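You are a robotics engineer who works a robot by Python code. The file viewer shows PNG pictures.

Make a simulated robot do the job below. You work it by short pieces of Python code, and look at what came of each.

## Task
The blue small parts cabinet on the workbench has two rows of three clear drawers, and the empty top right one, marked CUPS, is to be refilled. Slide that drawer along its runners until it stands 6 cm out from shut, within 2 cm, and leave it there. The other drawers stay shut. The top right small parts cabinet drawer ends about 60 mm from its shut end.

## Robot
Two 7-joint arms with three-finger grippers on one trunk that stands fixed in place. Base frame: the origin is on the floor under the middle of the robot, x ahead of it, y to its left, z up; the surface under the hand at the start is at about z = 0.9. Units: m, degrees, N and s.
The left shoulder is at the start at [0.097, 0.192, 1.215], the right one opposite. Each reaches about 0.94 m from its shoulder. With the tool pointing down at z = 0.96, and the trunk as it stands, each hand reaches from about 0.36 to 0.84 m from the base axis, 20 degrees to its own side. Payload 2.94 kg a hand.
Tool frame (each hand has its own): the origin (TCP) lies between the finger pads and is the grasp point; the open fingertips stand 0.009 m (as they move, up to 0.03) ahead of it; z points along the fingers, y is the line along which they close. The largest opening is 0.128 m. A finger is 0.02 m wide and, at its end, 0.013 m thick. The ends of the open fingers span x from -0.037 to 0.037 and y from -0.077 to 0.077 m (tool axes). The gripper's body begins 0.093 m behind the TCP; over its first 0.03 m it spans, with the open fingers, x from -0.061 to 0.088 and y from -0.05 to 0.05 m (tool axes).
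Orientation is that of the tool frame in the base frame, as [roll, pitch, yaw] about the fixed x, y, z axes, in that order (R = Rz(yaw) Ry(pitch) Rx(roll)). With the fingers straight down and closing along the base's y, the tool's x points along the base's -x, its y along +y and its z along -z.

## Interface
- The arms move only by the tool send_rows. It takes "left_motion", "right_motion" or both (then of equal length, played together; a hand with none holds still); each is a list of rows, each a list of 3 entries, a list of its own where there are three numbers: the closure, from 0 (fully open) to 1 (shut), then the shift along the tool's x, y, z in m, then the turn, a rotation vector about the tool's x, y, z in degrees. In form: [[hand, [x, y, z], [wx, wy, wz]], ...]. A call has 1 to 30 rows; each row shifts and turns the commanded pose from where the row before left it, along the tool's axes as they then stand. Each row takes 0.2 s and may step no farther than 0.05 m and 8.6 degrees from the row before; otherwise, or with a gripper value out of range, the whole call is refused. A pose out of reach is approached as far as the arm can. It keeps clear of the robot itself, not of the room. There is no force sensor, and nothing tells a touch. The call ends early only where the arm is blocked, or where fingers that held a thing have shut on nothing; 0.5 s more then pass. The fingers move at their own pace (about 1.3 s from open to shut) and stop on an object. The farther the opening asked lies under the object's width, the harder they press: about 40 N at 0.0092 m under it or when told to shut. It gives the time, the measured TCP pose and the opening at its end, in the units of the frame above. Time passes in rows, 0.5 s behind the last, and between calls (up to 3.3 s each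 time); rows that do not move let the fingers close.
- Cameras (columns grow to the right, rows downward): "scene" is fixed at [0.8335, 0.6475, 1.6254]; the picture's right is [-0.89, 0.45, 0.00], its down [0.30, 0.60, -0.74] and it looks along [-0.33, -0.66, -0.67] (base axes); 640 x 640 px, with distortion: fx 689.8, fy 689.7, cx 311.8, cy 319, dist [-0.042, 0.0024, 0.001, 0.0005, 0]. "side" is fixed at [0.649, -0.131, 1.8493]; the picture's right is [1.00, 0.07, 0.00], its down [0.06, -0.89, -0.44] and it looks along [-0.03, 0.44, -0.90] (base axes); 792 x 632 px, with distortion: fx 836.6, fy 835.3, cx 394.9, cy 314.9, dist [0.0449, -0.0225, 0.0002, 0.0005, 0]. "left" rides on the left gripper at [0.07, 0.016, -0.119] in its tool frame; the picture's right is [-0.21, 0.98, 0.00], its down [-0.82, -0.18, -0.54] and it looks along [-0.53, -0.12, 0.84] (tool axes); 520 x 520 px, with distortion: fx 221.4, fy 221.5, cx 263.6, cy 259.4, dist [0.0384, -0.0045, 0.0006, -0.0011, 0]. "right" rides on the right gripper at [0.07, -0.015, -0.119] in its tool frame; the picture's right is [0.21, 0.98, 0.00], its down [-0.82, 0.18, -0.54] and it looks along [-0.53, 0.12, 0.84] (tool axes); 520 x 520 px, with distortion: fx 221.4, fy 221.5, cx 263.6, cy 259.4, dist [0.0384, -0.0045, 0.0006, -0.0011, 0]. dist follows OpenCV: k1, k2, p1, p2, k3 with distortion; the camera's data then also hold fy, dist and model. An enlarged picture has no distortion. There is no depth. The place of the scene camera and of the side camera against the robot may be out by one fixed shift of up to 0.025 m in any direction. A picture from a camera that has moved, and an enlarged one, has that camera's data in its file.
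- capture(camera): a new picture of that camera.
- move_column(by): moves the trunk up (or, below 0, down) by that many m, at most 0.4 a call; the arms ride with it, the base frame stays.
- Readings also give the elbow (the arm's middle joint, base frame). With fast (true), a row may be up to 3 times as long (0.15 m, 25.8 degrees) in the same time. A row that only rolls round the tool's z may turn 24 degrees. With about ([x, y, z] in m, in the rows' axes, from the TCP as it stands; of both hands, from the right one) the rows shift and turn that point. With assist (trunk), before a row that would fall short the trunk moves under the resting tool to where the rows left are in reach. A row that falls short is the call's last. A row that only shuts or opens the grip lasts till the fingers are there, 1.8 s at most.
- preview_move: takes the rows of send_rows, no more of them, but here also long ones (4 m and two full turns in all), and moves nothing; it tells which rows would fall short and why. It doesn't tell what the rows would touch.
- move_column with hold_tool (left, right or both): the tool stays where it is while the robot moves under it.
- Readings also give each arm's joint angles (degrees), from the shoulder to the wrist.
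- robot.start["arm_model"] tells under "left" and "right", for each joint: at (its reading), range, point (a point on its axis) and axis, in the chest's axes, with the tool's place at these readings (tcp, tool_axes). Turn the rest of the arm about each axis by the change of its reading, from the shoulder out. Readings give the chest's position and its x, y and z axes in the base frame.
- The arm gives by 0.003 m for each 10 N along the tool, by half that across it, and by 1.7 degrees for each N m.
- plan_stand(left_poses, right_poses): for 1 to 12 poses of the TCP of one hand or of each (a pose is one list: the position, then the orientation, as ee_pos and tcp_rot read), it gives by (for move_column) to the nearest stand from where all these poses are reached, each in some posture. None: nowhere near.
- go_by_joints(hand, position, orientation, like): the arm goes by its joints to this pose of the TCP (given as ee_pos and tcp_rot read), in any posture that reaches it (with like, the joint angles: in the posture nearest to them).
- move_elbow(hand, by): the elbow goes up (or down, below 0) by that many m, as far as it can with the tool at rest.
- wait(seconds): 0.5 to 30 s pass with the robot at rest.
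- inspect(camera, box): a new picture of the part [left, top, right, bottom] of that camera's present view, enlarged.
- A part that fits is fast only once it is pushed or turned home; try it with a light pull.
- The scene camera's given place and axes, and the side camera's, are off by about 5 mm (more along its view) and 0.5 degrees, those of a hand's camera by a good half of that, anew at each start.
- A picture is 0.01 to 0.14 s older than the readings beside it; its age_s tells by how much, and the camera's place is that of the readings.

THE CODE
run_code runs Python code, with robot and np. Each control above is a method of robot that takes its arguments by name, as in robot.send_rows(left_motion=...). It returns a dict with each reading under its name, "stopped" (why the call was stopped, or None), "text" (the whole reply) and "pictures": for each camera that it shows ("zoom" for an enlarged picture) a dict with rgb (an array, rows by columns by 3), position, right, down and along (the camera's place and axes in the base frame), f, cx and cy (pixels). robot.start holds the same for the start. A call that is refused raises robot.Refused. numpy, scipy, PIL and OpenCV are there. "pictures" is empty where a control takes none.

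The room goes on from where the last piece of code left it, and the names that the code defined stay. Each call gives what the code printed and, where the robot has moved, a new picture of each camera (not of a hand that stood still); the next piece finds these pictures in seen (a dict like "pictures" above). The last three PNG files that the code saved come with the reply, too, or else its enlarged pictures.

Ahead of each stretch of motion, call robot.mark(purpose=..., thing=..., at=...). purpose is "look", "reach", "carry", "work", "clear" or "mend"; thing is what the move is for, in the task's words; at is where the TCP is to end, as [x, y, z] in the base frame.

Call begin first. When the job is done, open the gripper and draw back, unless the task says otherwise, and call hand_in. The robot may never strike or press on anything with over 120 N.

Request:
begin()

```text
The code runs in /workdir/runs/start0.
t: 0.0
left_ee_pos: [0.3863, 0.2975, 1.202]
left_tcp_rot: [-180.0, 0.0, -180.0]
left_grip_width: 0.1279
left_joint angles: [88.2, 106.9, -26.7, 124.5, -57.3, 106.9, -127.7]
left_elbow: [0.1729, 0.536, 1.329]
right_ee_pos: [0.53, -0.0756, 1.2374]
right_tcp_rot: [179.9, 0.0, 179.9]
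right_grip_width: 0.1278
right_joint angles: [121.9, 58.8, -52.9, 97.2, -71.9, 115.2, -107.4]
right_elbow: [0.4127, -0.3514, 1.3248]
trunk travel left (down, up): [-0.424, 0.123]
chest position: [0.0516, -0.0001, 1.2161]
chest axes: [[0.8917, -0.0002, -0.4527], [0.0002, 1.0, 0.0], [0.4527, -0.0001, 0.8917]]
at 0 s; pictures: scene, right, left, side
```

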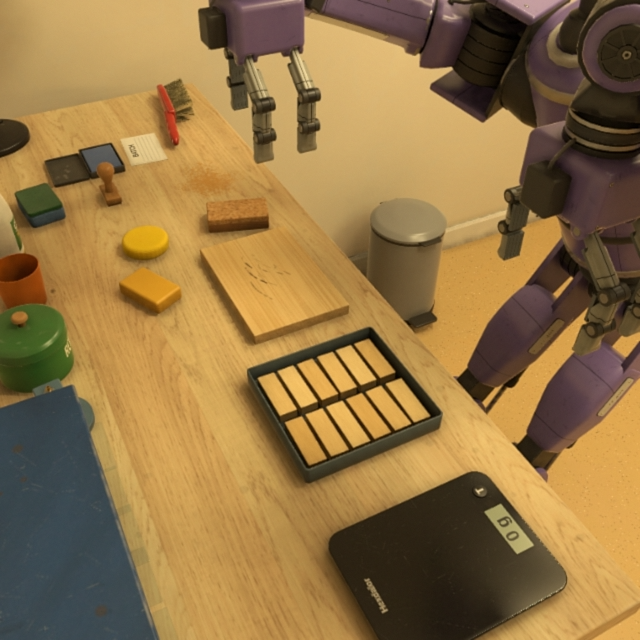

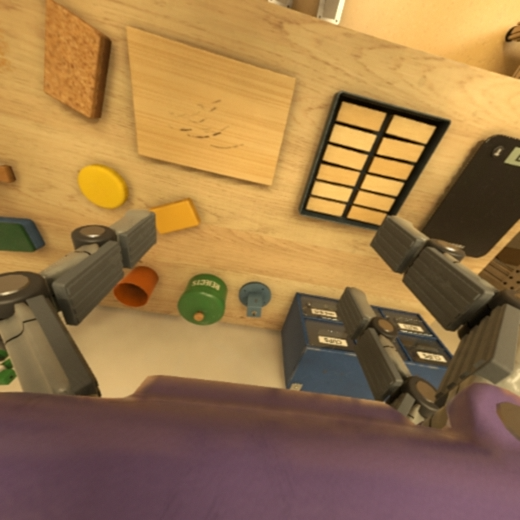

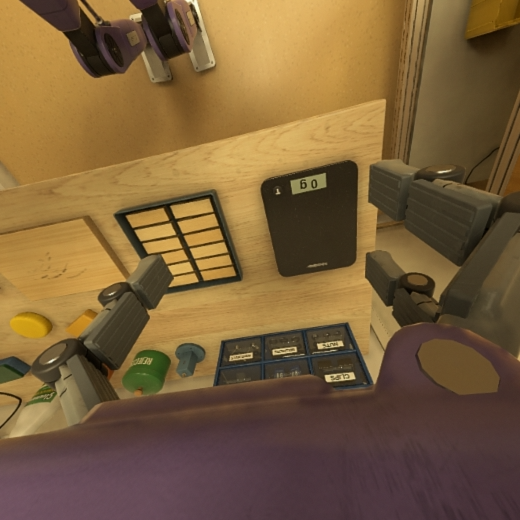

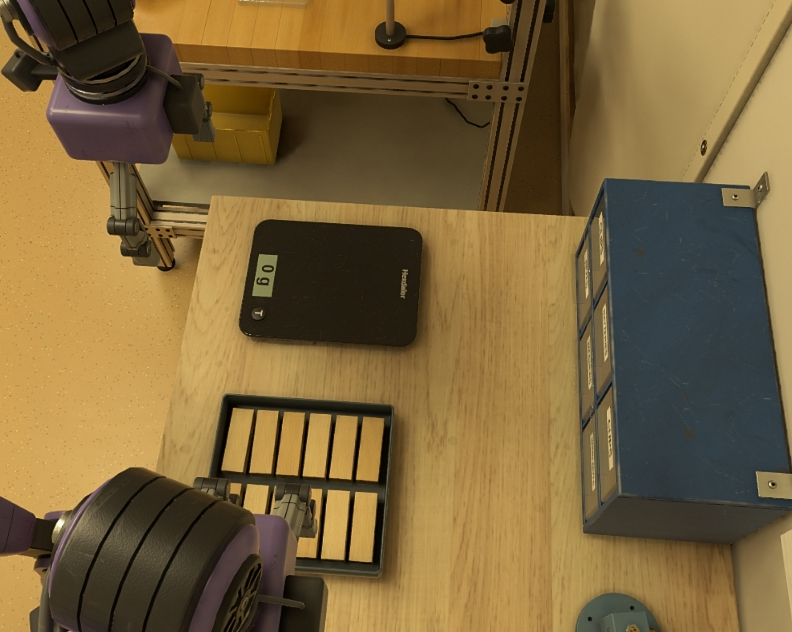

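```python
from PIL import Image
import cv2
print(robot.start.keys())
for k,v in robot.start['pictures'].items():
    print(k,{a:(b if a!='rgb' else b.shape) for a,b in v.items()})
print(robot.start['arm_model'])
z1=robot.inspect(camera='right',box=[270,280,460,410])
z2=robot.inspect(camera='left',box=[205,300,385,410])
z3=robot.inspect(camera='side',box=[540,360,700,560])
for z in (z1,z2,z3):
    print({a:(b if a!='rgb' else b.shape) for a,b in z['pictures']['zoom'].items()})
```

```text
dict_keys(['stopped', 'text', 't', 'left_ee_pos', 'left_tcp_rot', 'left_grip_width', 'left_joint angles', 'left_elbow', 'right_ee_pos', 'right_tcp_rot', 'right_grip_width', 'right_joint angles', 'right_elbow', 'trunk travel left (down, up)', 'chest position', 'chest axes', 'pictures', 'arm_model'])
scene {'position': array([0.8335, 0.6475, 1.6254]), 'right': array([-0.8947,  0.4468,  0.    ]), 'down': array([ 0.299 ,  0.5987, -0.7431]), 'along': array([-0.332 , -0.6648, -0.6692]), 'f': 689.8, 'cx': 311.8, 'cy': 319.0, 'fy': 689.7, 'dist': array([-0.042 ,  0.0024,  0.001 ,  0.0005,  0.    ]), 'model': 'radial', 'age_s': 0.045, 'rgb': (640, 640, 3)}
right {'position': array([ 0.4604, -0.0906,  1.3557]), 'right': array([-0.211 ,  0.9775,  0.0023]), 'down': array([0.8221, 0.1761, 0.5415]), 'along': array([ 0.5289,  0.1161, -0.8407]), 'f': 221.4, 'cx': 263.6, 'cy': 259.4, 'fy': 221.5, 'dist': array([ 0.0384, -0.0045,  0.0006, -0.0011,  0.    ]), 'model': 'radial', 'age_s': 0.024, 'rgb': (520, 520, 3)}
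left {'position': array([0.3167, 0.3128, 1.3221]), 'right': array([ 0.2145,  0.9767, -0.0013]), 'down': array([ 0.8222, -0.1798,  0.5401]), 'along': array([ 0.5273, -0.1168, -0.8416]), 'f': 221.4, 'cx': 263.6, 'cy': 259.4, 'fy': 221.5, 'dist': array([ 0.0384, -0.0045,  0.0006, -0.0011,  0.    ]), 'model': 'radial', 'age_s': 0.051, 'rgb': (520, 520, 3)}
side {'position': array([ 0.649 , -0.131 ,  1.8493]), 'right': array([0.9975, 0.0711, 0.    ]), 'down': array([ 0.0638, -0.8947, -0.4422]), 'along': array([-0.0315,  0.4411, -0.8969]), 'f': 836.6, 'cx': 394.9, 'cy': 314.9, 'fy': 835.3, 'dist': array([ 0.0449, -0.0225,  0.0002,  0.0005,  0.    ]), 'model': 'radial', 'age_s': 0.047, 'rgb': (632, 792, 3)}
{'left': {'at': [88.21, 106.87, -26.66, 124.45, -57.31, 106.93, -127.7], 'range': [[-66.0, 170.0], [-23.0, 147.0], [-147.0, 147.0], [2.0, 144.0], [-164.0, 164.0], [-115.0, 115.0], [-172.0, 172.0]], 'point': [[0.02, 0.1256, 0.0], [0.0416, 0.1924, 0.02], [0.0422, 0.2967, 0.0522], [0.0585, 0.532, 0.1537], [0.1089, 0.4706, 0.2326], [0.198, 0.2977, 0.3526], [0.2229, 0.2977, 0.3035]], 'axis': [[0.0, -0.9553, -0.2955], [0.0313, -0.2954, 0.9549], [-0.0055, -0.9554, -0.2954], [0.8792, 0.1361, -0.4566], [-0.3898, 0.7567, -0.5249], [0.7055, 0.6117, 0.3579], [-0.4527, 0.0005, 0.8916]], 'slides': [False, False, False, False, False, False, False], 'tcp': [0.3057, 0.2976, 0.1403], 'tool_axes': [[-0.8916, -0.0002, -0.4527], [0.0, 1.0, -0.0005], [0.4527, -0.0005, -0.8916]]}, 'right': {'at': [121.94, 58.79, -52.94, 97.21, -71.95, 115.16, -107.44], 'range': [[-66.0, 170.0], [-23.0, 147.0], [-147.0, 147.0], [2.0, 144.0], [-164.0, 164.0], [-115.0, 115.0], [-172.0, 172.0]], 'point': [[0.02, -0.1256, 0.0], [0.0383, -0.1888, 0.0315], [0.1076, -0.2453, 0.0942], [0.2734, -0.352, 0.2586], [0.299, -0.2722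, 0.3328], [0.3104, -0.0751, 0.4478], [0.3354, -0.075, 0.3988]], 'axis': [[0.0, -0.9553, 0.2955], [0.529, -0.2508, -0.8107], [0.6347, -0.5173, 0.5741], [-0.7617, -0.293, 0.5779], [0.0501, 0.8626, 0.5034], [-0.8503, 0.3012, -0.4317], [0.453, 0.001, -0.8915]], 'slides': [False, False, False, False, False, False, False], 'tcp': [0.4183, -0.0748, 0.2356], 'tool_axes': [[-0.8915, 0.0015, -0.453], [0.0009, 1.0, 0.0016], [0.453, 0.001, -0.8915]]}}
{'position': array([ 0.4604, -0.0906,  1.3557]), 'right': array([-0.211 ,  0.9775,  0.0023]), 'down': array([0.8221, 0.1761, 0.5415]), 'along': array([ 0.5289,  0.1161, -0.8407]), 'f': 620.8, 'cx': -18.1, 'cy': 24.4, 'age_s': 0.024, 'rgb': (520, 520, 3)}
{'position': array([0.3167, 0.3128, 1.3221]), 'right': array([ 0.2145,  0.9767, -0.0013]), 'down': array([ 0.8222, -0.1798,  0.5401]), 'along': array([ 0.5273, -0.1168, -0.8416]), 'f': 645.2, 'cx': 169.8, 'cy': -14.1, 'age_s': 0.051, 'rgb': (520, 520, 3)}
{'position': array([ 0.649 , -0.131 ,  1.8493]), 'right': array([0.9975, 0.0711, 0.    ]), 'down': array([ 0.0638, -0.8947, -0.4422]), 'along': array([-0.0315,  0.4411, -0.8969]), 'f': 2653.4, 'cx': -313.9, 'cy': -142.4, 'age_s': 0.047, 'rgb': (632, 792, 3)}
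at 0 s; pictures: 002_zoom.png, 003_zoom.png, 004_zoom.png
```

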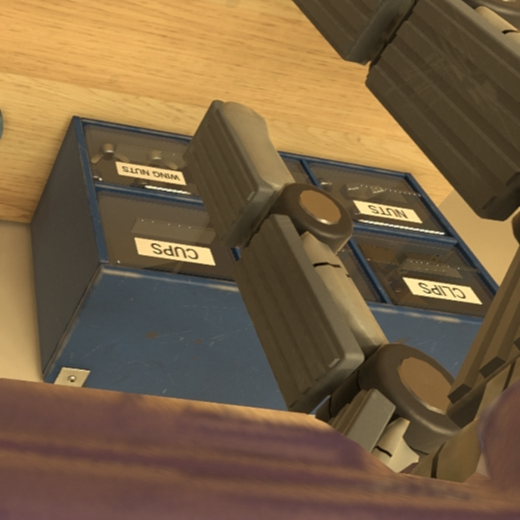

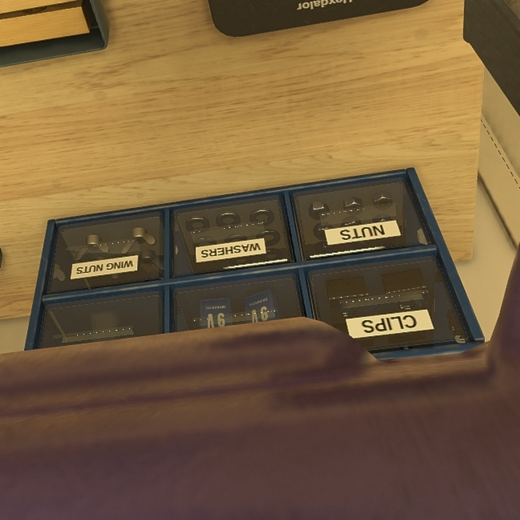

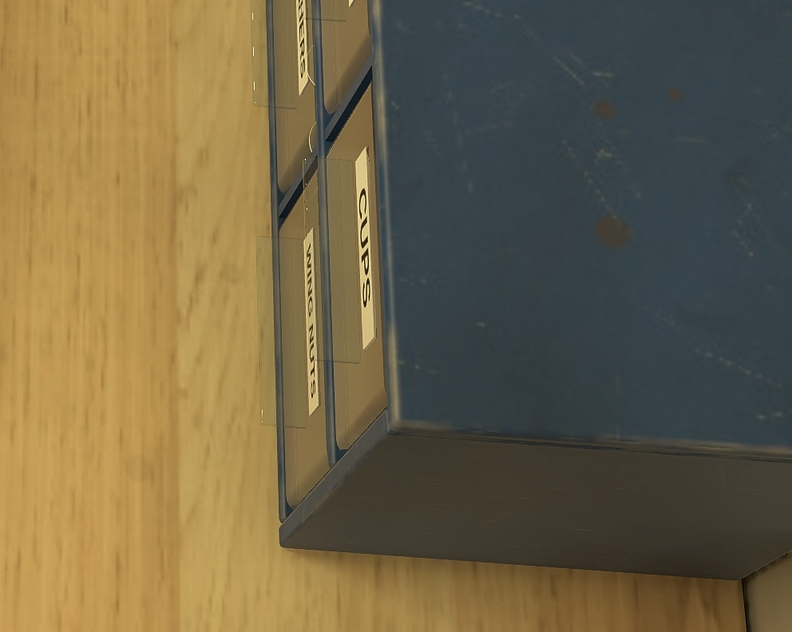

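```python
z4=robot.inspect(camera='side',box=[555,385,665,515])
z5=robot.inspect(camera='right',box=[290,295,360,365])
z6=robot.inspect(camera='left',box=[210,328,280,398])
for z in (z4,z5,z6):
    print({a:(b if a!='rgb' else b.shape) for a,b in z['pictures']['zoom'].items()})
```

```text
{'position': array([ 0.649 , -0.131 ,  1.8493]), 'right': array([0.9975, 0.0711, 0.    ]), 'down': array([ 0.0638, -0.8947, -0.4422]), 'along': array([-0.0315,  0.4411, -0.8969]), 'f': 4078.3, 'cx': -647.5, 'cy': -340.5, 'age_s': 0.047, 'rgb': (632, 792, 3)}
{'position': array([ 0.4604, -0.0906,  1.3557]), 'right': array([-0.211 ,  0.9775,  0.0023]), 'down': array([0.8221, 0.1761, 0.5415]), 'along': array([ 0.5289,  0.1161, -0.8407]), 'f': 1654.2, 'cx': -196.0, 'cy': -262.7, 'age_s': 0.024, 'rgb': (520, 520, 3)}
{'position': array([0.3167, 0.3128, 1.3221]), 'right': array([ 0.2145,  0.9767, -0.0013]), 'down': array([ 0.8222, -0.1798,  0.5401]), 'along': array([ 0.5273, -0.1168, -0.8416]), 'f': 1654.2, 'cx': 397.4, 'cy': -504.4, 'age_s': 0.051, 'rgb': (520, 520, 3)}
at 0 s; pictures: 005_zoom.png, 006_zoom.png, 007_zoom.png
```

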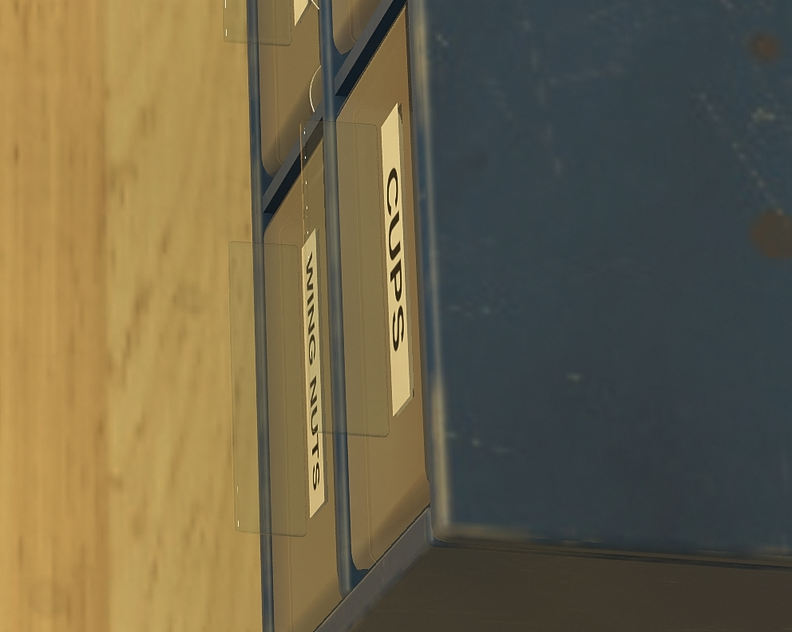

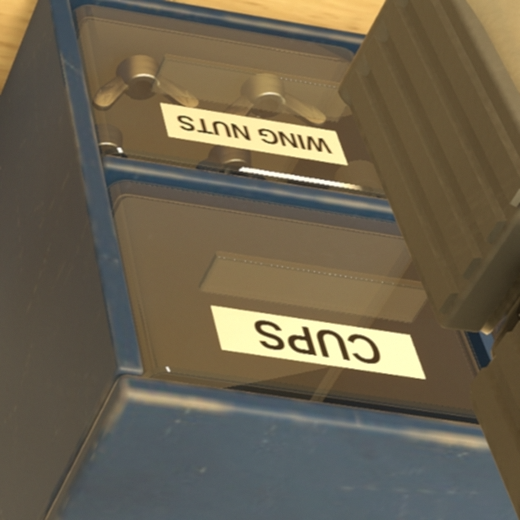

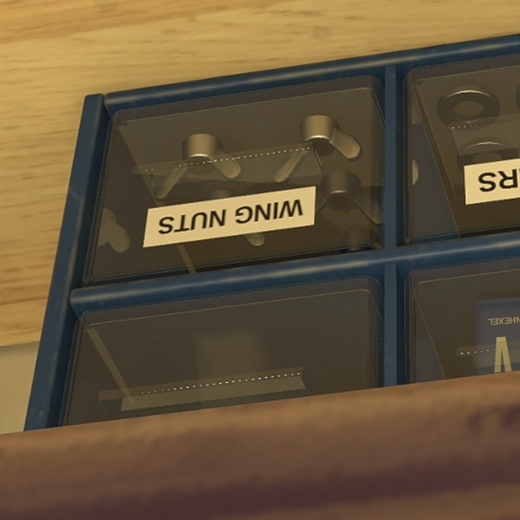

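```python
z7=robot.inspect(camera='scene',box=[30,370,190,530])
z8=robot.inspect(camera='scene',box=[0,370,270,640])
z9=robot.inspect(camera='side',box=[500,160,792,560])
for z in (z7,z8,z9):
    print({a:(b if a!='rgb' else b.shape) for a,b in z['pictures']['zoom'].items()})
```

```text
{'position': array([0.8335, 0.6475, 1.6254]), 'right': array([-0.8947,  0.4468,  0.    ]), 'down': array([ 0.299 ,  0.5987, -0.7431]), 'along': array([-0.332 , -0.6648, -0.6692]), 'f': 2709.0, 'cx': 1119.2, 'cy': -198.9, 'age_s': 0.045, 'rgb': (640, 640, 3)}
{'position': array([0.8335, 0.6475, 1.6254]), 'right': array([-0.8947,  0.4468,  0.    ]), 'down': array([ 0.299 ,  0.5987, -0.7431]), 'along': array([-0.332 , -0.6648, -0.6692]), 'f': 1601.6, 'cx': 737.1, 'cy': -118.3, 'age_s': 0.045, 'rgb': (640, 640, 3)}
{'position': array([ 0.649 , -0.131 ,  1.8493]), 'right': array([0.9975, 0.0711, 0.    ]), 'down': array([ 0.0638, -0.8947, -0.4422]), 'along': array([-0.0315,  0.4411, -0.8969]), 'f': 1325.2, 'cx': 163.6, 'cy': 245.2, 'age_s': 0.047, 'rgb': (632, 792, 3)}
at 0 s; pictures: 008_zoom.png, 009_zoom.png, 010_zoom.png
```

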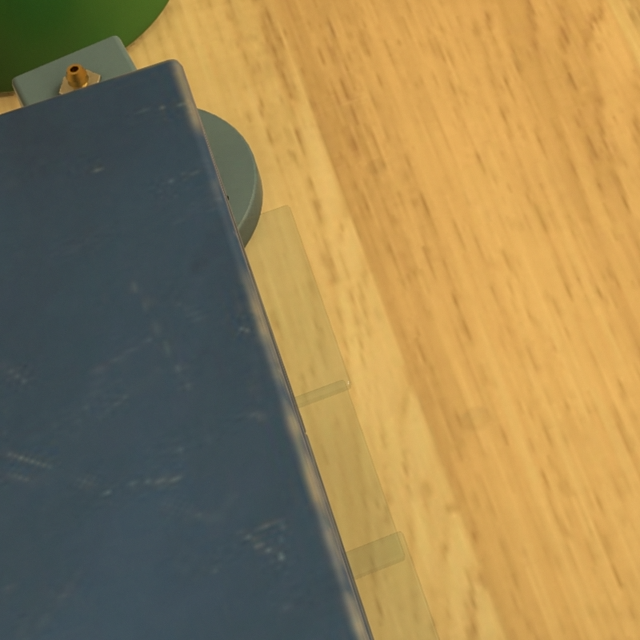

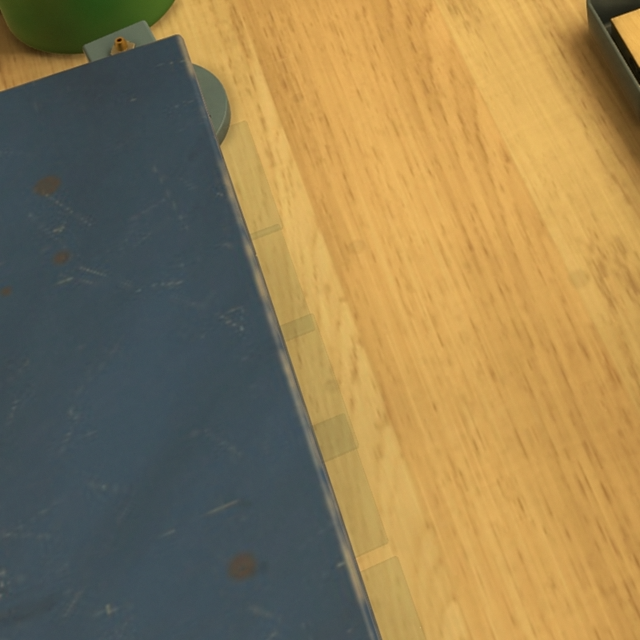

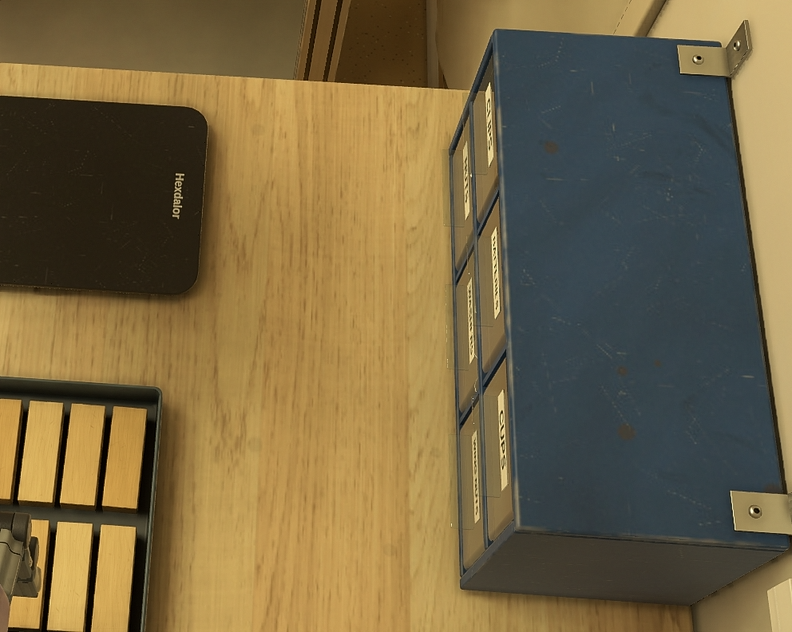

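```python
Z={i:z['pictures']['zoom'] for i,z in enumerate([z1,z2,z3,z4,z5,z6,z7,z8,z9],1)}
def ray(c,u,v):
    if 'dist' in c:
        K=np.array([[c['f'],0,c['cx']],[0,c['fy'],c['cy']],[0,0,1]])
        x,y=cv2.undistortPoints(np.array([[[u,v]]],float),K,np.array(c['dist']))[0,0]
    else:
        x=(u-c['cx'])/c['f'];y=(v-c['cy'])/c['f']
    d=x*np.array(c['right'])+y*np.array(c['down'])+np.array(c['along'])
    return np.array(c['position']),d/np.linalg.norm(d)
def tri(obs):
    A=np.zeros((3,3));b=np.zeros(3);rs=[ray(*o) for o in obs]
    for p,d in rs:
        M=np.eye(3)-np.outer(d,d);A+=M;b+=M@p
    X=np.linalg.solve(A,b)
    return X,[np.linalg.norm(np.cross(X-p,d)) for p,d in rs]
def proj(c,X):
    d=np.array(X)-c['position'];x=d@c['right'];y=d@c['down'];z=d@c['along']
    if 'dist' in c:
        K=np.array([[c['f'],0,c['cx']],[0,c['fy'],c['cy']],[0,0,1]])
        return cv2.projectPoints(np.array([[x,y,z]]),np.zeros(3),np.zeros(3),K,np.array(c['dist']))[0][0,0]
    return np.array([c['cx']+c['f']*x/z,c['cy']+c['f']*y/z])
def onplane(c,u,v,ax,val):
    p,d=ray(c,u,v);return p+d*(val-p[ax])/d[ax]
np.set_printoptions(precision=4,suppress=True)
P={'topFR':[(5,120,378),(4,437,540),(7,178,60)],
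'botFR':[(6,87,95),(1,76,117),(3,280,545)],
'cups00':[(5,211,306),(4,393,416)],'cups01':[(5,221,351),(4,412,396)],'cups10':[(5,412,335),(4,381,124)],'cups11':[(5,426,379),(4,398,103)],
'w00':[(6,148,209),(5,160,103),(4,310,518)],'w01':[(6,143,247),(5,168,137),(4,327,500)],'w10':[(6,316,186),(5,337,131),(4,302,248)],'w11':[(6,314,225),(5,347,165),(4,316,230)],
'tabF0':[(4,311,432),(5,217,254),(6,102,394),(7,287,205)],
'tabF1':[(4,301,121),(6,302,371),(7,351,386)],
'tabB0':[(4,388,436),(5,200,290)],
}
for k,o in P.items():
    X,e=tri([(Z[i],u,v) for i,u,v in o]);print(k,X,np.array(e))
    oh=[(Z[i],u,v) for i,u,v in o if i in (1,2,5,6)]
    if len(oh)>1: print('   hands',*tri(oh))
```

```text
topFR [0.8391 0.0787 1.0676] [0.0068 0.0047 0.0042]
botFR [0.8371 0.0791 0.8985] [0.0078 0.0064 0.0076]
   hands [0.822  0.079  0.9092] [np.float64(0.0021512759273346047), np.float64(0.002151275927334298)]
cups00 [0.8464 0.1187 1.0236] [0.0024 0.0024]
cups01 [0.8465 0.1183 1.0398] [0.0024 0.0024]
cups10 [0.8457 0.183  1.0245] [0.0032 0.0032]
cups11 [0.8455 0.1821 1.0405] [0.0034 0.0034]
w00 [0.8379 0.1107 0.9519] [0.007  0.0056 0.0072]
   hands [0.8243 0.1093 0.96  ] [np.float64(0.0011799714278970307), np.float64(0.0011799714278969485)]
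w01 [0.8384 0.1107 0.9668] [0.0071 0.0055 0.0073]
   hands [0.8246 0.1094 0.9746] [np.float64(0.0012392678317410047), np.float64(0.001239267831740907)]
w10 [0.8382 0.174  0.9516] [0.0066 0.0062 0.007 ]
   hands [0.8243 0.1717 0.9599] [np.float64(0.0012339623440768832), np.float64(0.0012339623440767247)]
w11 [0.8385 0.1735 0.9667] [0.0062 0.006  0.0066]
   hands [0.8251 0.1714 0.9744] [np.float64(0.0011061131339152013), np.float64(0.0011061131339152141)]
tabF0 [0.8226 0.1076 1.0297] [0.0063 0.0064 0.0054 0.0036]
   hands [0.8108 0.1079 1.0337] [np.float64(0.0009530675076228345), np.float64(0.0009530675076229046)]
tabF1 [0.8248 0.173  1.0293] [0.0057 0.0048 0.0015]
tabB0 [0.8465 0.1162 1.018 ] [0.0026 0.0026]
at 0 s; pictures: none, as the robot has not moved
```

```python
from scipy.optimize import least_squares
from scipy.spatial.transform import Rotation as Rot
S=robot.start['pictures']
Z['L']=S['left'];Z['R']=S['right'];Z['sc']=S['scene'];Z['si']=S['side']
camof={1:'R',5:'R','R':'R',2:'L',6:'L','L':'L',3:'si',4:'si',9:'si','si':'si',7:'sc',8:'sc','sc':'sc'}
P2=dict(P)
P2['tare']=[('L',277.5,190),('R',499,151.5),('sc',480,492),('si',258.5,314)]
P2['botFL']=[(2,413,168),(9,449,150),(1,410,174)]
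P2['topFL']=[(2,484,342),(9,495,29)]
P2['clips00']=[(2,346,319),(1,404,277)]
P2['clips10']=[(2,427,309),(1,470,287)]
P2['clips11']=[(2,434,329),(1,482,304)]
P2['clips01']=[(2,351,338),(1,413,294)]
P2['nuts10']=[(2,396,220),(1,412,209)]
P2['nuts11']=[(2,401,237),(1,422,223)]
P2['boxNL']=[('L',215,190),('R',450,121),('sc',442,414),('si',223,394)]
P2['boxNR']=[('L',113,213),('R',339,92),('sc',369,327)]
P2['boxFL']=[('L',243,280),('sc',306,472),('si',394,405)]
names=list(P2)
def fit(P2):
    names=list(P2)
    X0=np.array([tri([(Z[i],u,v) for i,u,v in P2[k]])[0] for k in names])
    cams=sorted(set(camof.values()))
    def res(x):
        sh=x[:3];cp=x[3:3+6*len(cams)].reshape(-1,6);X=x[3+6*len(cams):].reshape(-1,3);r=[]
        for j,k in enumerate(names):
            for i,u,v in P2[k]:
                c=camof[i];ci=cams.index(c);p,d=ray(Z[i],u,v)
                p=p+cp[ci,:3]+(sh if c in('sc','si') else 0);d=Rot.from_rotvec(cp[ci,3:]).apply(d)
                w=X[j]-p;w/=np.linalg.norm(w)
                sig=max(1.5/Z[i]['f'],0.001)
                r+=list(np.cross(w,d)/sig)
        for ci,c in enumerate(cams):
            s=1 if c in('sc','si') else .6
            r+=list(cp[ci,:3]/(0.0035*s))+list(cp[ci,3:]/np.radians(0.35*s))
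        r+=list(sh/0.015)
        return np.array(r)
    o=least_squares(res,np.r_[np.zeros(3+6*len(cams)),X0.ravel()],loss='soft_l1')
    x=o.x;print('shift',x[:3],'cost',o.cost)
    cp=x[3:3+6*len(cams)].reshape(-1,6)
    for c,p in zip(cams,cp):print(c,p[:3],np.degrees(p[3:]))
    X=x[3+6*len(cams):].reshape(-1,3)
    for k,p in zip(names,X):print(k,p)
    return dict(zip(names,X)),x[:3],dict(zip(cams,cp))
XX,sh,cp=fit(P2)
```

```text
shift [-0.0106 -0.0008 -0.0023] cost 9.388831526498528
L [ 0.0005  0.0004 -0.0001] [ 0.0861 -0.0662  0.0821]
R [-0.0003 -0.0004  0.0001] [-0.1596  0.0095  0.0629]
sc [ 0.0004 -0.0002  0.0004] [ 0.0691 -0.0052 -0.2115]
si [-0.0009  0.0001 -0.0005] [ 0.0286  0.3081 -0.019 ]
topFR [0.8268 0.0772 1.069 ]
botFR [0.826  0.0785 0.9048]
cups00 [0.8267 0.1101 1.0393]
cups01 [0.8271 0.1099 1.0545]
cups10 [0.8268 0.1728 1.0391]
cups11 [0.8269 0.1721 1.0542]
w00 [0.8267 0.1099 0.9579]
w01 [0.8272 0.11   0.9726]
w10 [0.8267 0.1725 0.9577]
w11 [0.8272 0.1721 0.9725]
tabF0 [0.8121 0.1082 1.0326]
tabF1 [0.8119 0.1749 1.0329]
tabB0 [0.8267 0.1077 1.0341]
tare [0.4311 0.3156 0.9188]
botFL [0.8274 0.4358 0.9045]
topFL [0.8292 0.438  1.0672]
clips00 [0.8267 0.3432 1.0389]
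clips10 [0.8275 0.4053 1.0383]
clips11 [0.8281 0.4054 1.0535]
clips01 [0.8287 0.3437 1.0528]
nuts10 [0.8283 0.4054 0.9561]
nuts11 [0.828  0.4046 0.9732]
boxNL [0.4076 0.2033 0.9288]
boxNR [0.4083 0.0139 0.9294]
boxFL [0.6076 0.2033 0.9298]
at 0 s; pictures: none, as the robot has not moved
```

```python
def Rm(rpy): return Rot.from_euler('xyz',rpy,degrees=True)
def rows_from(p0,R0,poses,grips):
    rows=[];p=np.array(p0,float);R=R0
    for (q,Q),g in zip(poses,grips):
        rows.append([float(g),R.inv().apply(q-p).tolist(),np.degrees((R.inv()*Q).as_rotvec()).tolist()]);p=np.array(q);R=Q
    return rows
def ease(n,a=0.25):
    t=(np.arange(n)+.5)/n;v=np.minimum(1,np.minimum(t,1-t)/a);v=np.sin(v*np.pi/2);return np.cumsum(v)/v.sum()
def line(p0,R0,p1,R1,g0,g1,n):
    s=ease(n);rv=(R0.inv()*R1).as_rotvec();p0=np.array(p0,float);p1=np.array(p1,float)
    return rows_from(p0,R0,[(p0+(p1-p0)*k,R0*Rot.from_rotvec(rv*k)) for k in s],[g0+(g1-g0)*k for k in s])
p0=np.array(robot.start['left_ee_pos']);R0=Rm(robot.start['left_tcp_rot'])
RA=Rot.from_matrix(np.array([[0,1,0],[0,0,1],[1,0,0]]).T)
RB=Rot.from_matrix(np.array([[0,-1,0],[0,0,-1],[1,0,0]]).T)
pre=np.array([0.745,0.1413,1.033])
for R1 in (RA,RB):
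    print(R1.as_euler('xyz',degrees=True))
    rows=line(p0,R0,pre,R1,0,0.75,20)+[[0.75,[0,0,0.03],[0,0,0]],[0.75,[0,0,0.03],[0,0,0]],[0.75,[0,0,-0.06],[0,0,0]],[0.75,[0,0,-0.07],[0,0,0]]]
    r=robot.preview_move(left_motion=rows);print(r)
    e=list(R1.as_euler('xyz',degrees=True))
    print(robot.plan_stand(left_poses=[[0.8,0.1413,1.033]+e,[0.66,0.1413,1.033]+e])['text'])
```

```text
[90.  0. 90.]
{'stopped': None, 'text': "left hand would fall short: row 7, 8, 9, 10, 11, 12, 13, 14, 15, 16, 17, 18, 19, 20, 21, 22, 23, 24 (row 7: the arm would meet the robot's body; short by 0.024 m and 7.0 degrees; another posture of the arm reaches the last pose; with assist the robot looks for a place from which the rows are in reach)", 'left hand would fall short': "row 7, 8, 9, 10, 11, 12, 13, 14, 15, 16, 17, 18, 19, 20, 21, 22, 23, 24 (row 7: the arm would meet the robot's body; short by 0.024 m and 7.0 degrees; another posture of the arm reaches the last pose; with assist the robot looks for a place from which the rows are in reach)", 'pictures': {}}
by: 0.0
[-90.   0. -90.]
{'stopped': None, 'text': 'left hand would fall short: row 16, 17, 18, 19, 20, 21, 22, 23, 24 (row 16: joint 5 at its end (1 is at the shoulder); short by 0.024 m and 7.0 degrees; another posture of the arm reaches the last pose; with assist the robot looks for a place from which the rows are in reach)', 'left hand would fall short': 'row 16, 17, 18, 19, 20, 21, 22, 23, 24 (row 16: joint 5 at its end (1 is at the shoulder); short by 0.024 m and 7.0 degrees; another posture of the arm reaches the last pose; with assist the robot looks for a place from which the rows are in reach)', 'pictures': {}}
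by: 0.0
at 0 s; pictures: scene, side
```

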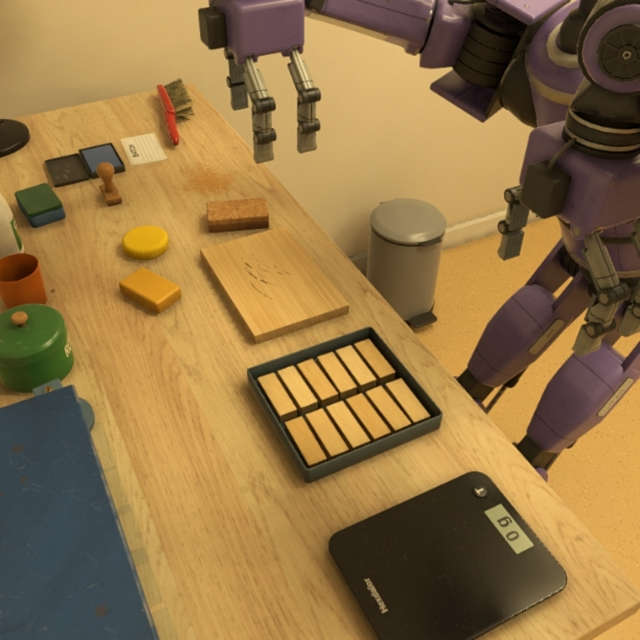

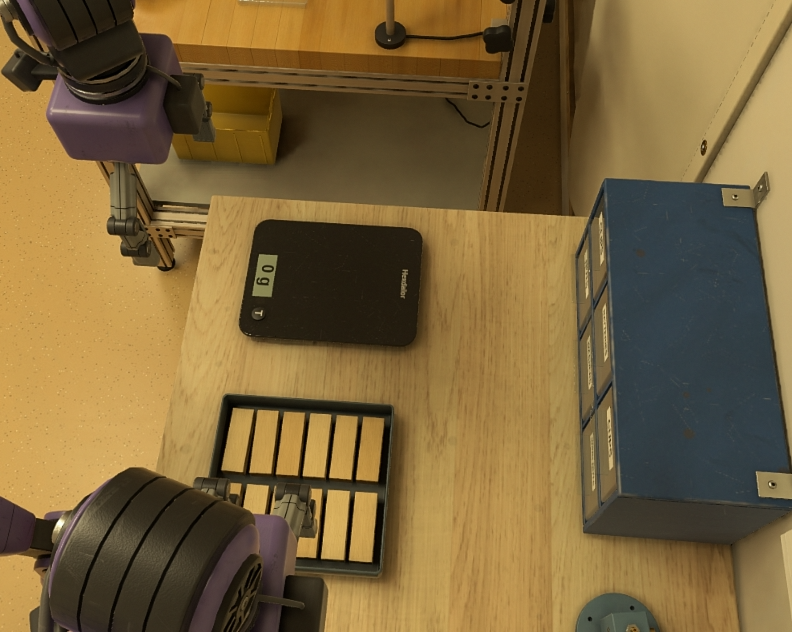

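```python
AM=robot.start['arm_model']
Cp=np.array(robot.start['chest position']);Ca=np.array(robot.start['chest axes']).T
def fk(hand,q,Cp=Cp,Ca=Ca):
    m=AM[hand];R=np.eye(3);t=np.zeros(3);pts=[]
    for i in range(7):
        p=np.array(m['point'][i]);a=np.array(m['axis'][i]);a=a/np.linalg.norm(a)
        pts.append(Cp+Ca@(R@p+t))
        Ri=Rot.from_rotvec(a*np.radians(q[i]-m['at'][i])).as_matrix()
        t=t+R@(p-Ri@p);R=R@Ri
    return Cp+Ca@(R@np.array(m['tcp'])+t),Rot.from_matrix(Ca@R@np.array(m['tool_axes']).T),np.array(pts)
for h in ('left','right'):
    p,R,pts=fk(h,AM[h]['at']);print(p,R.as_euler('xyz',degrees=True));print(pts)
def ik(hand,p,R,q0):
    rg=np.array(AM[hand]['range'])
    def f(q):
        a,b,_=fk(hand,q);return np.r_[(a-p)*100,(b.inv()*R).as_rotvec()*30,(q-q0)*1e-3]
    o=least_squares(f,np.clip(q0,rg[:,0]+1,rg[:,1]-1),bounds=(rg[:,0],rg[:,1]));return o.x,np.linalg.norm(o.fun[:6])
rng=np.random.default_rng(0)
for h in ('left','right'):
  for nm,R1 in (('A',RA),('B',RB)):
    print(h,nm)
    q,e=ik(h,pre,R1,np.array(AM[h]['at']));print(' near',q.round(0),round(e,3),fk(h,q)[2][3])
    for k in range(6):
        rg=np.array(AM[h]['range']);q,e=ik(h,pre,R1,rng.uniform(rg[:,0],rg[:,1]))
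        if e<0.05:print(' ',q.round(0),fk(h,q)[2][3])
```

```text
[0.3878 0.2974 1.2028] [-179.9729    0.0026 -179.9999]
[[0.0695 0.1255 1.207 ]
 [0.0978 0.1923 1.2151]
 [0.1129 0.2966 1.2435]
 [0.1735 0.5319 1.3267]
 [0.2541 0.4705 1.3742]
 [0.3878 0.2975 1.4409]
 [0.3878 0.2975 1.3858]]
[ 0.5312 -0.075   1.2368] [179.9422   0.0205 179.9011]
[[ 0.0694 -0.1257  1.207 ]
 [ 0.1    -0.1889  1.2269]
 [ 0.1901 -0.2454  1.2514]
 [ 0.4124 -0.3522  1.3229]
 [ 0.4688 -0.2724  1.3775]
 [ 0.5311 -0.0753  1.4749]
 [ 0.5312 -0.0752  1.4199]]
left A
 near [ 139.   34. -147.  108. -164.   84. -113.] 6.128 [0.4416 0.2009 1.3577]
  [  53.  -23.   31.  109.   11.  -35. -130.] [0.2148 0.0275 0.9079]
left B
 near [  54.  -23.   33.  109. -164.   35. -135.] 0.89 [0.216  0.0279 0.9081]
  [  96.   64.  -92.  111.  -22.  -74. -153.] [0.3843 0.4171 1.1842]
  [  81.   63.  -72.  110.  -25.  -69. -166.] [0.3579 0.4311 1.121 ]
  [ 45.   7.   1. 109. 164.  37. -72.] [0.2206 0.2049 0.866 ]
  [ 59.  50. -41. 110. -28. -58. 171.] [0.3061 0.4114 1.0067]
right A
 near [ 129.   16. -124.   85. -164.   85.   47.] 0.001 [ 0.4494 -0.0913  1.2706]
  [ 56. -23.  -7.  84. 112.  34. -45.] [ 0.2232 -0.0061  0.9249]
right B
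 near [ 129.   16. -124.   85. -164.   85. -133.] 0.0 [ 0.4494 -0.0913  1.2706]
  [ 143.    1. -147.   84.   36.  -75.   68.] [0.3962 0.0048 1.321 ]
  [ 56. -23.  -7.  84. -68. -34. -45.] [ 0.2233 -0.0061  0.925 ]
at 0 s; pictures: none, as the robot has not moved
```

```python
tail=[[0.75,[0,0,0.03],[0,0,0]],[0.75,[0,0,0.025],[0,0,0]],[0.75,[0,0,-0.06],[0,0,0]],[0.75,[0,0,-0.06],[0,0,0]]]
pr=np.array(robot.start['right_ee_pos']);Rr=Rm(robot.start['right_tcp_rot'])
for R1 in (RA,RB):
    print(robot.preview_move(right_motion=line(pr,Rr,pre,R1,0,0.75,20)+tail)['text'])
q0=np.array(AM['left']['at'])
for nm,R1,g in (('B',RB,[96,64,-92,111,-22,-74,-153]),('A',RA,[81,63,-72,110,-25,-69,14]),('A',RA,[59,50,-41,110,-28,-58,-9])):
    q1,e=ik('left',pre,R1,np.array(g,float));print(nm,q1,e)
    poses=[]
    for k in ease(24):
        p,R,pts=fk('left',q0+(q1-q0)*k);poses.append((p,R))
    for k in np.linspace(0,1,9):
        p,R,pts=fk('left',q0+(q1-q0)*k);print('  ',p,R.as_matrix()[:,2],pts[5],pts[3])
    print(robot.preview_move(left_motion=rows_from(p0,R0,poses,[0.75]*24)+tail)['text'])
```

```text
right hand would fall short: row 15, 16, 17, 18, 19, 20, 21, 22, 23, 24 (row 15: the arm would meet the robot's body; short by 0.018 m and 6.0 degrees; another posture of the arm reaches the last pose; with assist the robot looks for a place from which the rows are in reach)
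right hand would fall short: row 18, 19, 20, 21, 22, 23, 24 (row 18: the arm would meet the robot's body; short by 0.017 m and 6.0 degrees; another posture of the arm reaches the last pose; with assist the robot looks for a place from which the rows are in reach)
B [  96.1253   64.2081  -92.2526  110.5855  -21.9023  -73.5894 -153.4634] 1.9014581759755153e-06
   [0.3878 0.2974 1.2028] [ 0.     -0.0005 -1.    ] [0.3878 0.2975 1.4409] [0.1735 0.5319 1.3267]
   [0.4364 0.2019 1.1782] [ 0.0319 -0.3844 -0.9226] [0.4289 0.2934 1.3978] [0.2051 0.5292 1.3071]
   [0.4843 0.118  1.1785] [ 0.0855 -0.6885 -0.7202] [0.464  0.2819 1.3499] [0.2359 0.5227 1.2877]
   [0.5394 0.0584 1.1887] [ 0.1996 -0.8645 -0.4613] [0.4919 0.2642 1.2985] [0.2654 0.5126 1.2684]
   [0.6021 0.0281 1.1917] [ 0.3802 -0.8974 -0.2237] [0.5117 0.2418 1.2449] [0.2933 0.4991 1.2497]
   [0.6653 0.0262 1.1753] [ 0.5988 -0.7983 -0.0636] [0.5228 0.2164 1.1904] [0.3193 0.4825 1.2317]
   [0.7169 0.0486 1.1371] [ 0.8053 -0.5929  0.0034] [0.5252 0.1898 1.1363] [0.3433 0.4631 1.2147]
   [0.7456 0.0894 1.0848] [ 0.9494 -0.3139  0.0057] [0.5196 0.1642 1.0835] [0.3649 0.4412 1.1986]
   [0.745  0.1413 1.033 ] [1. 0. 0.] [0.5069 0.1414 1.033 ] [0.3841 0.4173 1.1838]
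left hand would fall short: row 22, 23, 24, 25, 26, 27, 28 (row 22: the arm would meet the robot's body; short by 0.014 m and 4.0 degrees; another posture of the arm reaches the last pose; with assist the robot looks for a place from which the rows are in reach)
A [ 80.8092  62.5894 -71.942  110.4521 -24.8436 -68.6706  14.5457] 1.4411980591471325e-06
   [0.3878 0.2974 1.2028] [ 0.     -0.0005 -1.    ] [0.3878 0.2975 1.4409] [0.1735 0.5319 1.3267]
   [0.4362 0.2033 1.1795] [ 0.0378 -0.3796 -0.9244] [0.4273 0.2937 1.3996] [0.2052 0.5297 1.3052]
   [0.4831 0.1206 1.1816] [ 0.0912 -0.6872 -0.7207] [0.4614 0.2843 1.3532] [0.235  0.5242 1.2819]
   [0.5363 0.0621 1.1958] [ 0.1987 -0.8709 -0.4494] [0.489  0.2695 1.3027] [0.2626 0.5156 1.257 ]
   [0.5974 0.0334 1.2052] [ 0.3708 -0.9099 -0.1862] [0.5092 0.25   1.2495] [0.2876 0.504  1.2309]
   [0.6605 0.0334 1.1955] [ 0.5847 -0.8112  0.0036] [0.5213 0.2265 1.1946] [0.3099 0.4895 1.204 ]
   [0.7139 0.0566 1.1602] [ 0.7938 -0.6019  0.0868] [0.5249 0.1999 1.1395] [0.3292 0.4724 1.1766]
   [0.7451 0.0953 1.1022] [ 0.9452 -0.3186  0.0713] [0.5201 0.1712 1.0852] [0.3453 0.4528 1.1491]
   [0.745  0.1413 1.033 ] [ 1.  0. -0.] [0.5069 0.1413 1.033 ] [0.3583 0.431  1.1217]
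every row is in reach
A [ 59.0486  50.3027 -40.5345 109.7007 -28.043  -58.1092  -8.78  ] 9.108289344196944e-07
   [0.3878 0.2974 1.2028] [ 0.     -0.0005 -1.    ] [0.3878 0.2975 1.4409] [0.1735 0.5319 1.3267]
   [0.4349 0.2002 1.1807] [ 0.0326 -0.3813 -0.9239] [0.4272 0.291  1.4006] [0.2115 0.5294 1.298 ]
   [0.4767 0.1135 1.1859] [ 0.0654 -0.7024 -0.7088] [0.4612 0.2808 1.3546] [0.2446 0.5232 1.2638]
   [0.5234 0.052  1.2075] [ 0.1463 -0.9024 -0.4053] [0.4886 0.2668 1.304 ] [0.2719 0.5132 1.2251]
   [0.5799 0.023  1.228 ] [ 0.2999 -0.9494 -0.0928] [0.5086 0.249  1.25  ] [0.2927 0.4997 1.1831]
   [0.6432 0.0264 1.2288] [ 0.515  -0.8449  0.1446] [0.5206 0.2275 1.1943] [0.3066 0.4826 1.1388]
   [0.7019 0.0549 1.1968] [ 0.7464 -0.6188  0.2449] [0.5242 0.2022 1.1384] [0.3134 0.462  1.0937]
   [0.7407 0.0974 1.1287] [ 0.9289 -0.3195  0.1875] [0.5195 0.1734 1.0841] [0.3131 0.4381 1.049 ]
   [0.745  0.1413 1.033 ] [ 1.  0. -0.] [0.5069 0.1413 1.033 ] [0.3059 0.4111 1.0062]
every row is in reach
at 0 s; pictures: scene, side
```

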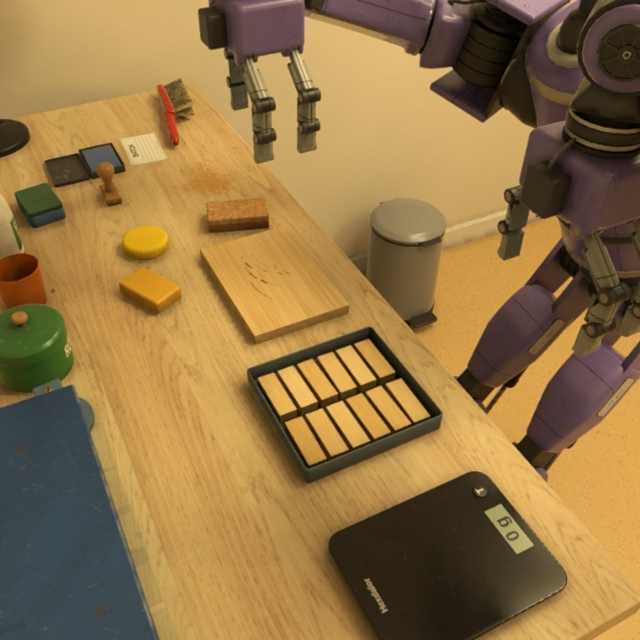

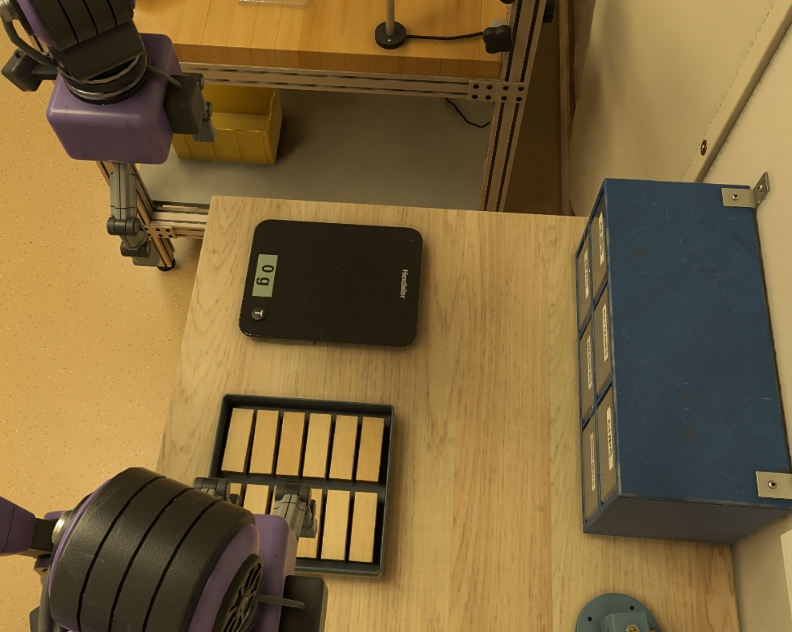

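```python
def boxpts(lo,hi,n=4):
    g=np.meshgrid(*[np.linspace(a,b,n) for a,b in zip(lo,hi)]);return np.stack([a.ravel() for a in g],1)
GP=np.vstack([boxpts([-.037,-.077,-.093],[.037,.077,.03]),boxpts([-.061,-.055,-.2],[.095,.055,-.093])])
RP=Rr.apply(GP)+pr
from scipy.spatial.distance import cdist
def clear(p,R): return cdist(R.apply(GP)+p,RP).min()
q1,e=ik('left',pre,RA,np.array([75,60,-63,110,-25,-66,8.]))
def jpath(c,ks): return [q0+(q1-q0)*k+4*k*(1-k)*c for k in ks]
cands={}
for w in (0.5,1,2,4):
    ks=np.linspace(0,1,13)
    def f(c):
        F=[fk('left',q) for q in jpath(c,ks)];ps=np.array([a[0] for a in F])
        dr=np.array([(F[i][1].inv()*F[i+1][1]).magnitude() for i in range(12)])
        return np.r_[np.diff(ps,axis=0).ravel()*100,dr*10,c*0.05*w,[max(0,0.07-clear(a[0],a[1]))*200 for a in F]]
    c=least_squares(f,np.zeros(7)).x
    N=24
    F=[fk('left',q) for q in jpath(c,ease(N))];poses=[(a[0],a[1]) for a in F]
    rows=rows_from(p0,R0,poses,0.75*ease(N))
    print(w,c.round(0),'len',sum(np.linalg.norm(r[1]) for r in rows),'rot',sum(np.linalg.norm(r[2]) for r in rows),'maxrot',max(np.linalg.norm(r[2]) for r in rows),'clear',min(clear(*a) for a in poses))
    for a in F[::3]:print('   ',a[0],a[1].as_matrix()[:,2],a[2][3])
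    print(robot.preview_move(left_motion=rows+tail)['text']);cands[w]=(c,rows)
```

```text
0.5 [ -1.  20. -14.  -0.  -2.   8.   5.] len 0.45957132752085916 rot 251.5658288942557 maxrot 13.074600249542952 clear 0.1432314941393648
    [0.3892 0.2961 1.2002] [-0.0028 -0.0125 -0.9999] [0.1725 0.532  1.327 ]
    [0.4117 0.2772 1.1671] [-0.013  -0.1836 -0.9829] [0.1624 0.5332 1.3294]
    [0.4629 0.2451 1.1254] [ 0.081  -0.4502 -0.8893] [0.16   0.5349 1.3254]
    [0.5334 0.2162 1.0996] [ 0.2872 -0.6417 -0.7111] [0.1749 0.5367 1.3093]
    [0.6127 0.1949 1.0875] [ 0.5406 -0.6977 -0.47  ] [0.206  0.5354 1.2785]
    [0.686  0.18   1.0807] [ 0.7754 -0.5948 -0.212 ] [0.2502 0.524  1.2304]
    [0.736  0.1656 1.0662] [ 0.9407 -0.3385 -0.0203] [0.3009 0.4921 1.1652]
    [0.747  0.1471 1.0407] [ 0.9979 -0.064   0.0122] [0.3381 0.4452 1.1054]
every row is in reach
1 [ -3.  19. -12.  -1.  -2.   9.   4.] len 0.45957191604374054 rot 251.35184744461463 maxrot 13.151543908254274 clear 0.1432314941393648
    [0.3892 0.2961 1.2002] [-0.0028 -0.0126 -0.9999] [0.1725 0.532  1.3269]
    [0.4123 0.2772 1.1675] [-0.0139 -0.1831 -0.983 ] [0.1637 0.5332 1.3286]
    [0.4641 0.2447 1.1258] [ 0.077  -0.4494 -0.89  ] [0.1626 0.5349 1.3237]
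    [0.5347 0.2149 1.0995] [ 0.2804 -0.6441 -0.7117] [0.1779 0.5367 1.3065]
    [0.6139 0.1931 1.0872] [ 0.5344 -0.7037 -0.4682] [0.2081 0.5354 1.2744]
    [0.6872 0.179  1.0802] [ 0.7727 -0.5996 -0.2081] [0.2506 0.524  1.2257]
    [0.7368 0.166  1.0654] [ 0.9408 -0.3385 -0.0186] [0.3001 0.492  1.1616]
    [0.7471 0.1474 1.0404] [ 0.9979 -0.0634  0.0118] [0.3377 0.4452 1.1046]
every row is in reach
2 [-6. 18. -9. -2. -2.  9.  3.] len 0.4595941633599497 rot 250.90589022098078 maxrot 13.300270558783831 clear 0.1432314941393648
    [0.3894 0.296  1.2003] [-0.0027 -0.0129 -0.9999] [0.1727 0.532  1.3268]
    [0.4141 0.2759 1.1677] [-0.0131 -0.1866 -0.9824] [0.1663 0.5332 1.3268]
    [0.4677 0.2415 1.1259] [ 0.0757 -0.4557 -0.8869] [0.168  0.5351 1.3196]
    [0.5388 0.21   1.0993] [ 0.2762 -0.6539 -0.7044] [0.1841 0.5368 1.3002]
    [0.6177 0.188  1.0868] [ 0.5306 -0.7145 -0.4561] [0.2129 0.5352 1.2662]
    [0.69   0.1759 1.0795] [ 0.7721 -0.6047 -0.1957] [0.2527 0.5233 1.2171]
    [0.7382 0.1657 1.0641] [ 0.9417 -0.336  -0.0138] [0.2997 0.4912 1.1555]
    [0.7473 0.1476 1.0398] [ 0.998  -0.062   0.0115] [0.3373 0.4449 1.1032]
every row is in reach
4 [-7. 15. -7. -2. -3.  7.  1.] len 0.46022297276791024 rot 250.10375858961783 maxrot 13.262352615480909 clear 0.13879991136916542
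    [0.3897 0.2956 1.2002] [-0.0022 -0.0143 -0.9999] [0.1731 0.532  1.3265]
    [0.4185 0.2698 1.1671] [-0.0076 -0.2045 -0.9788] [0.1716 0.5333 1.3234]
    [0.4767 0.2288 1.1259] [ 0.0851 -0.4882 -0.8686] [0.1784 0.5352 1.3115]
    [0.5496 0.1945 1.1006] [ 0.2866 -0.6857 -0.6691] [0.1963 0.5363 1.2882]
    [0.6274 0.174  1.0884] [ 0.5404 -0.7324 -0.4142] [0.2239 0.5331 1.2524]
    [0.6962 0.1665 1.0797] [ 0.7797 -0.6042 -0.1643] [0.26   0.5196 1.2043]
    [0.7402 0.1614 1.0627] [ 0.945  -0.3271 -0.0039] [0.3026 0.4876 1.1475]
    [0.7474 0.1469 1.0392] [ 0.9982 -0.0593  0.0114] [0.3376 0.4439 1.1015]
every row is in reach
at 0 s; pictures: scene, side
```

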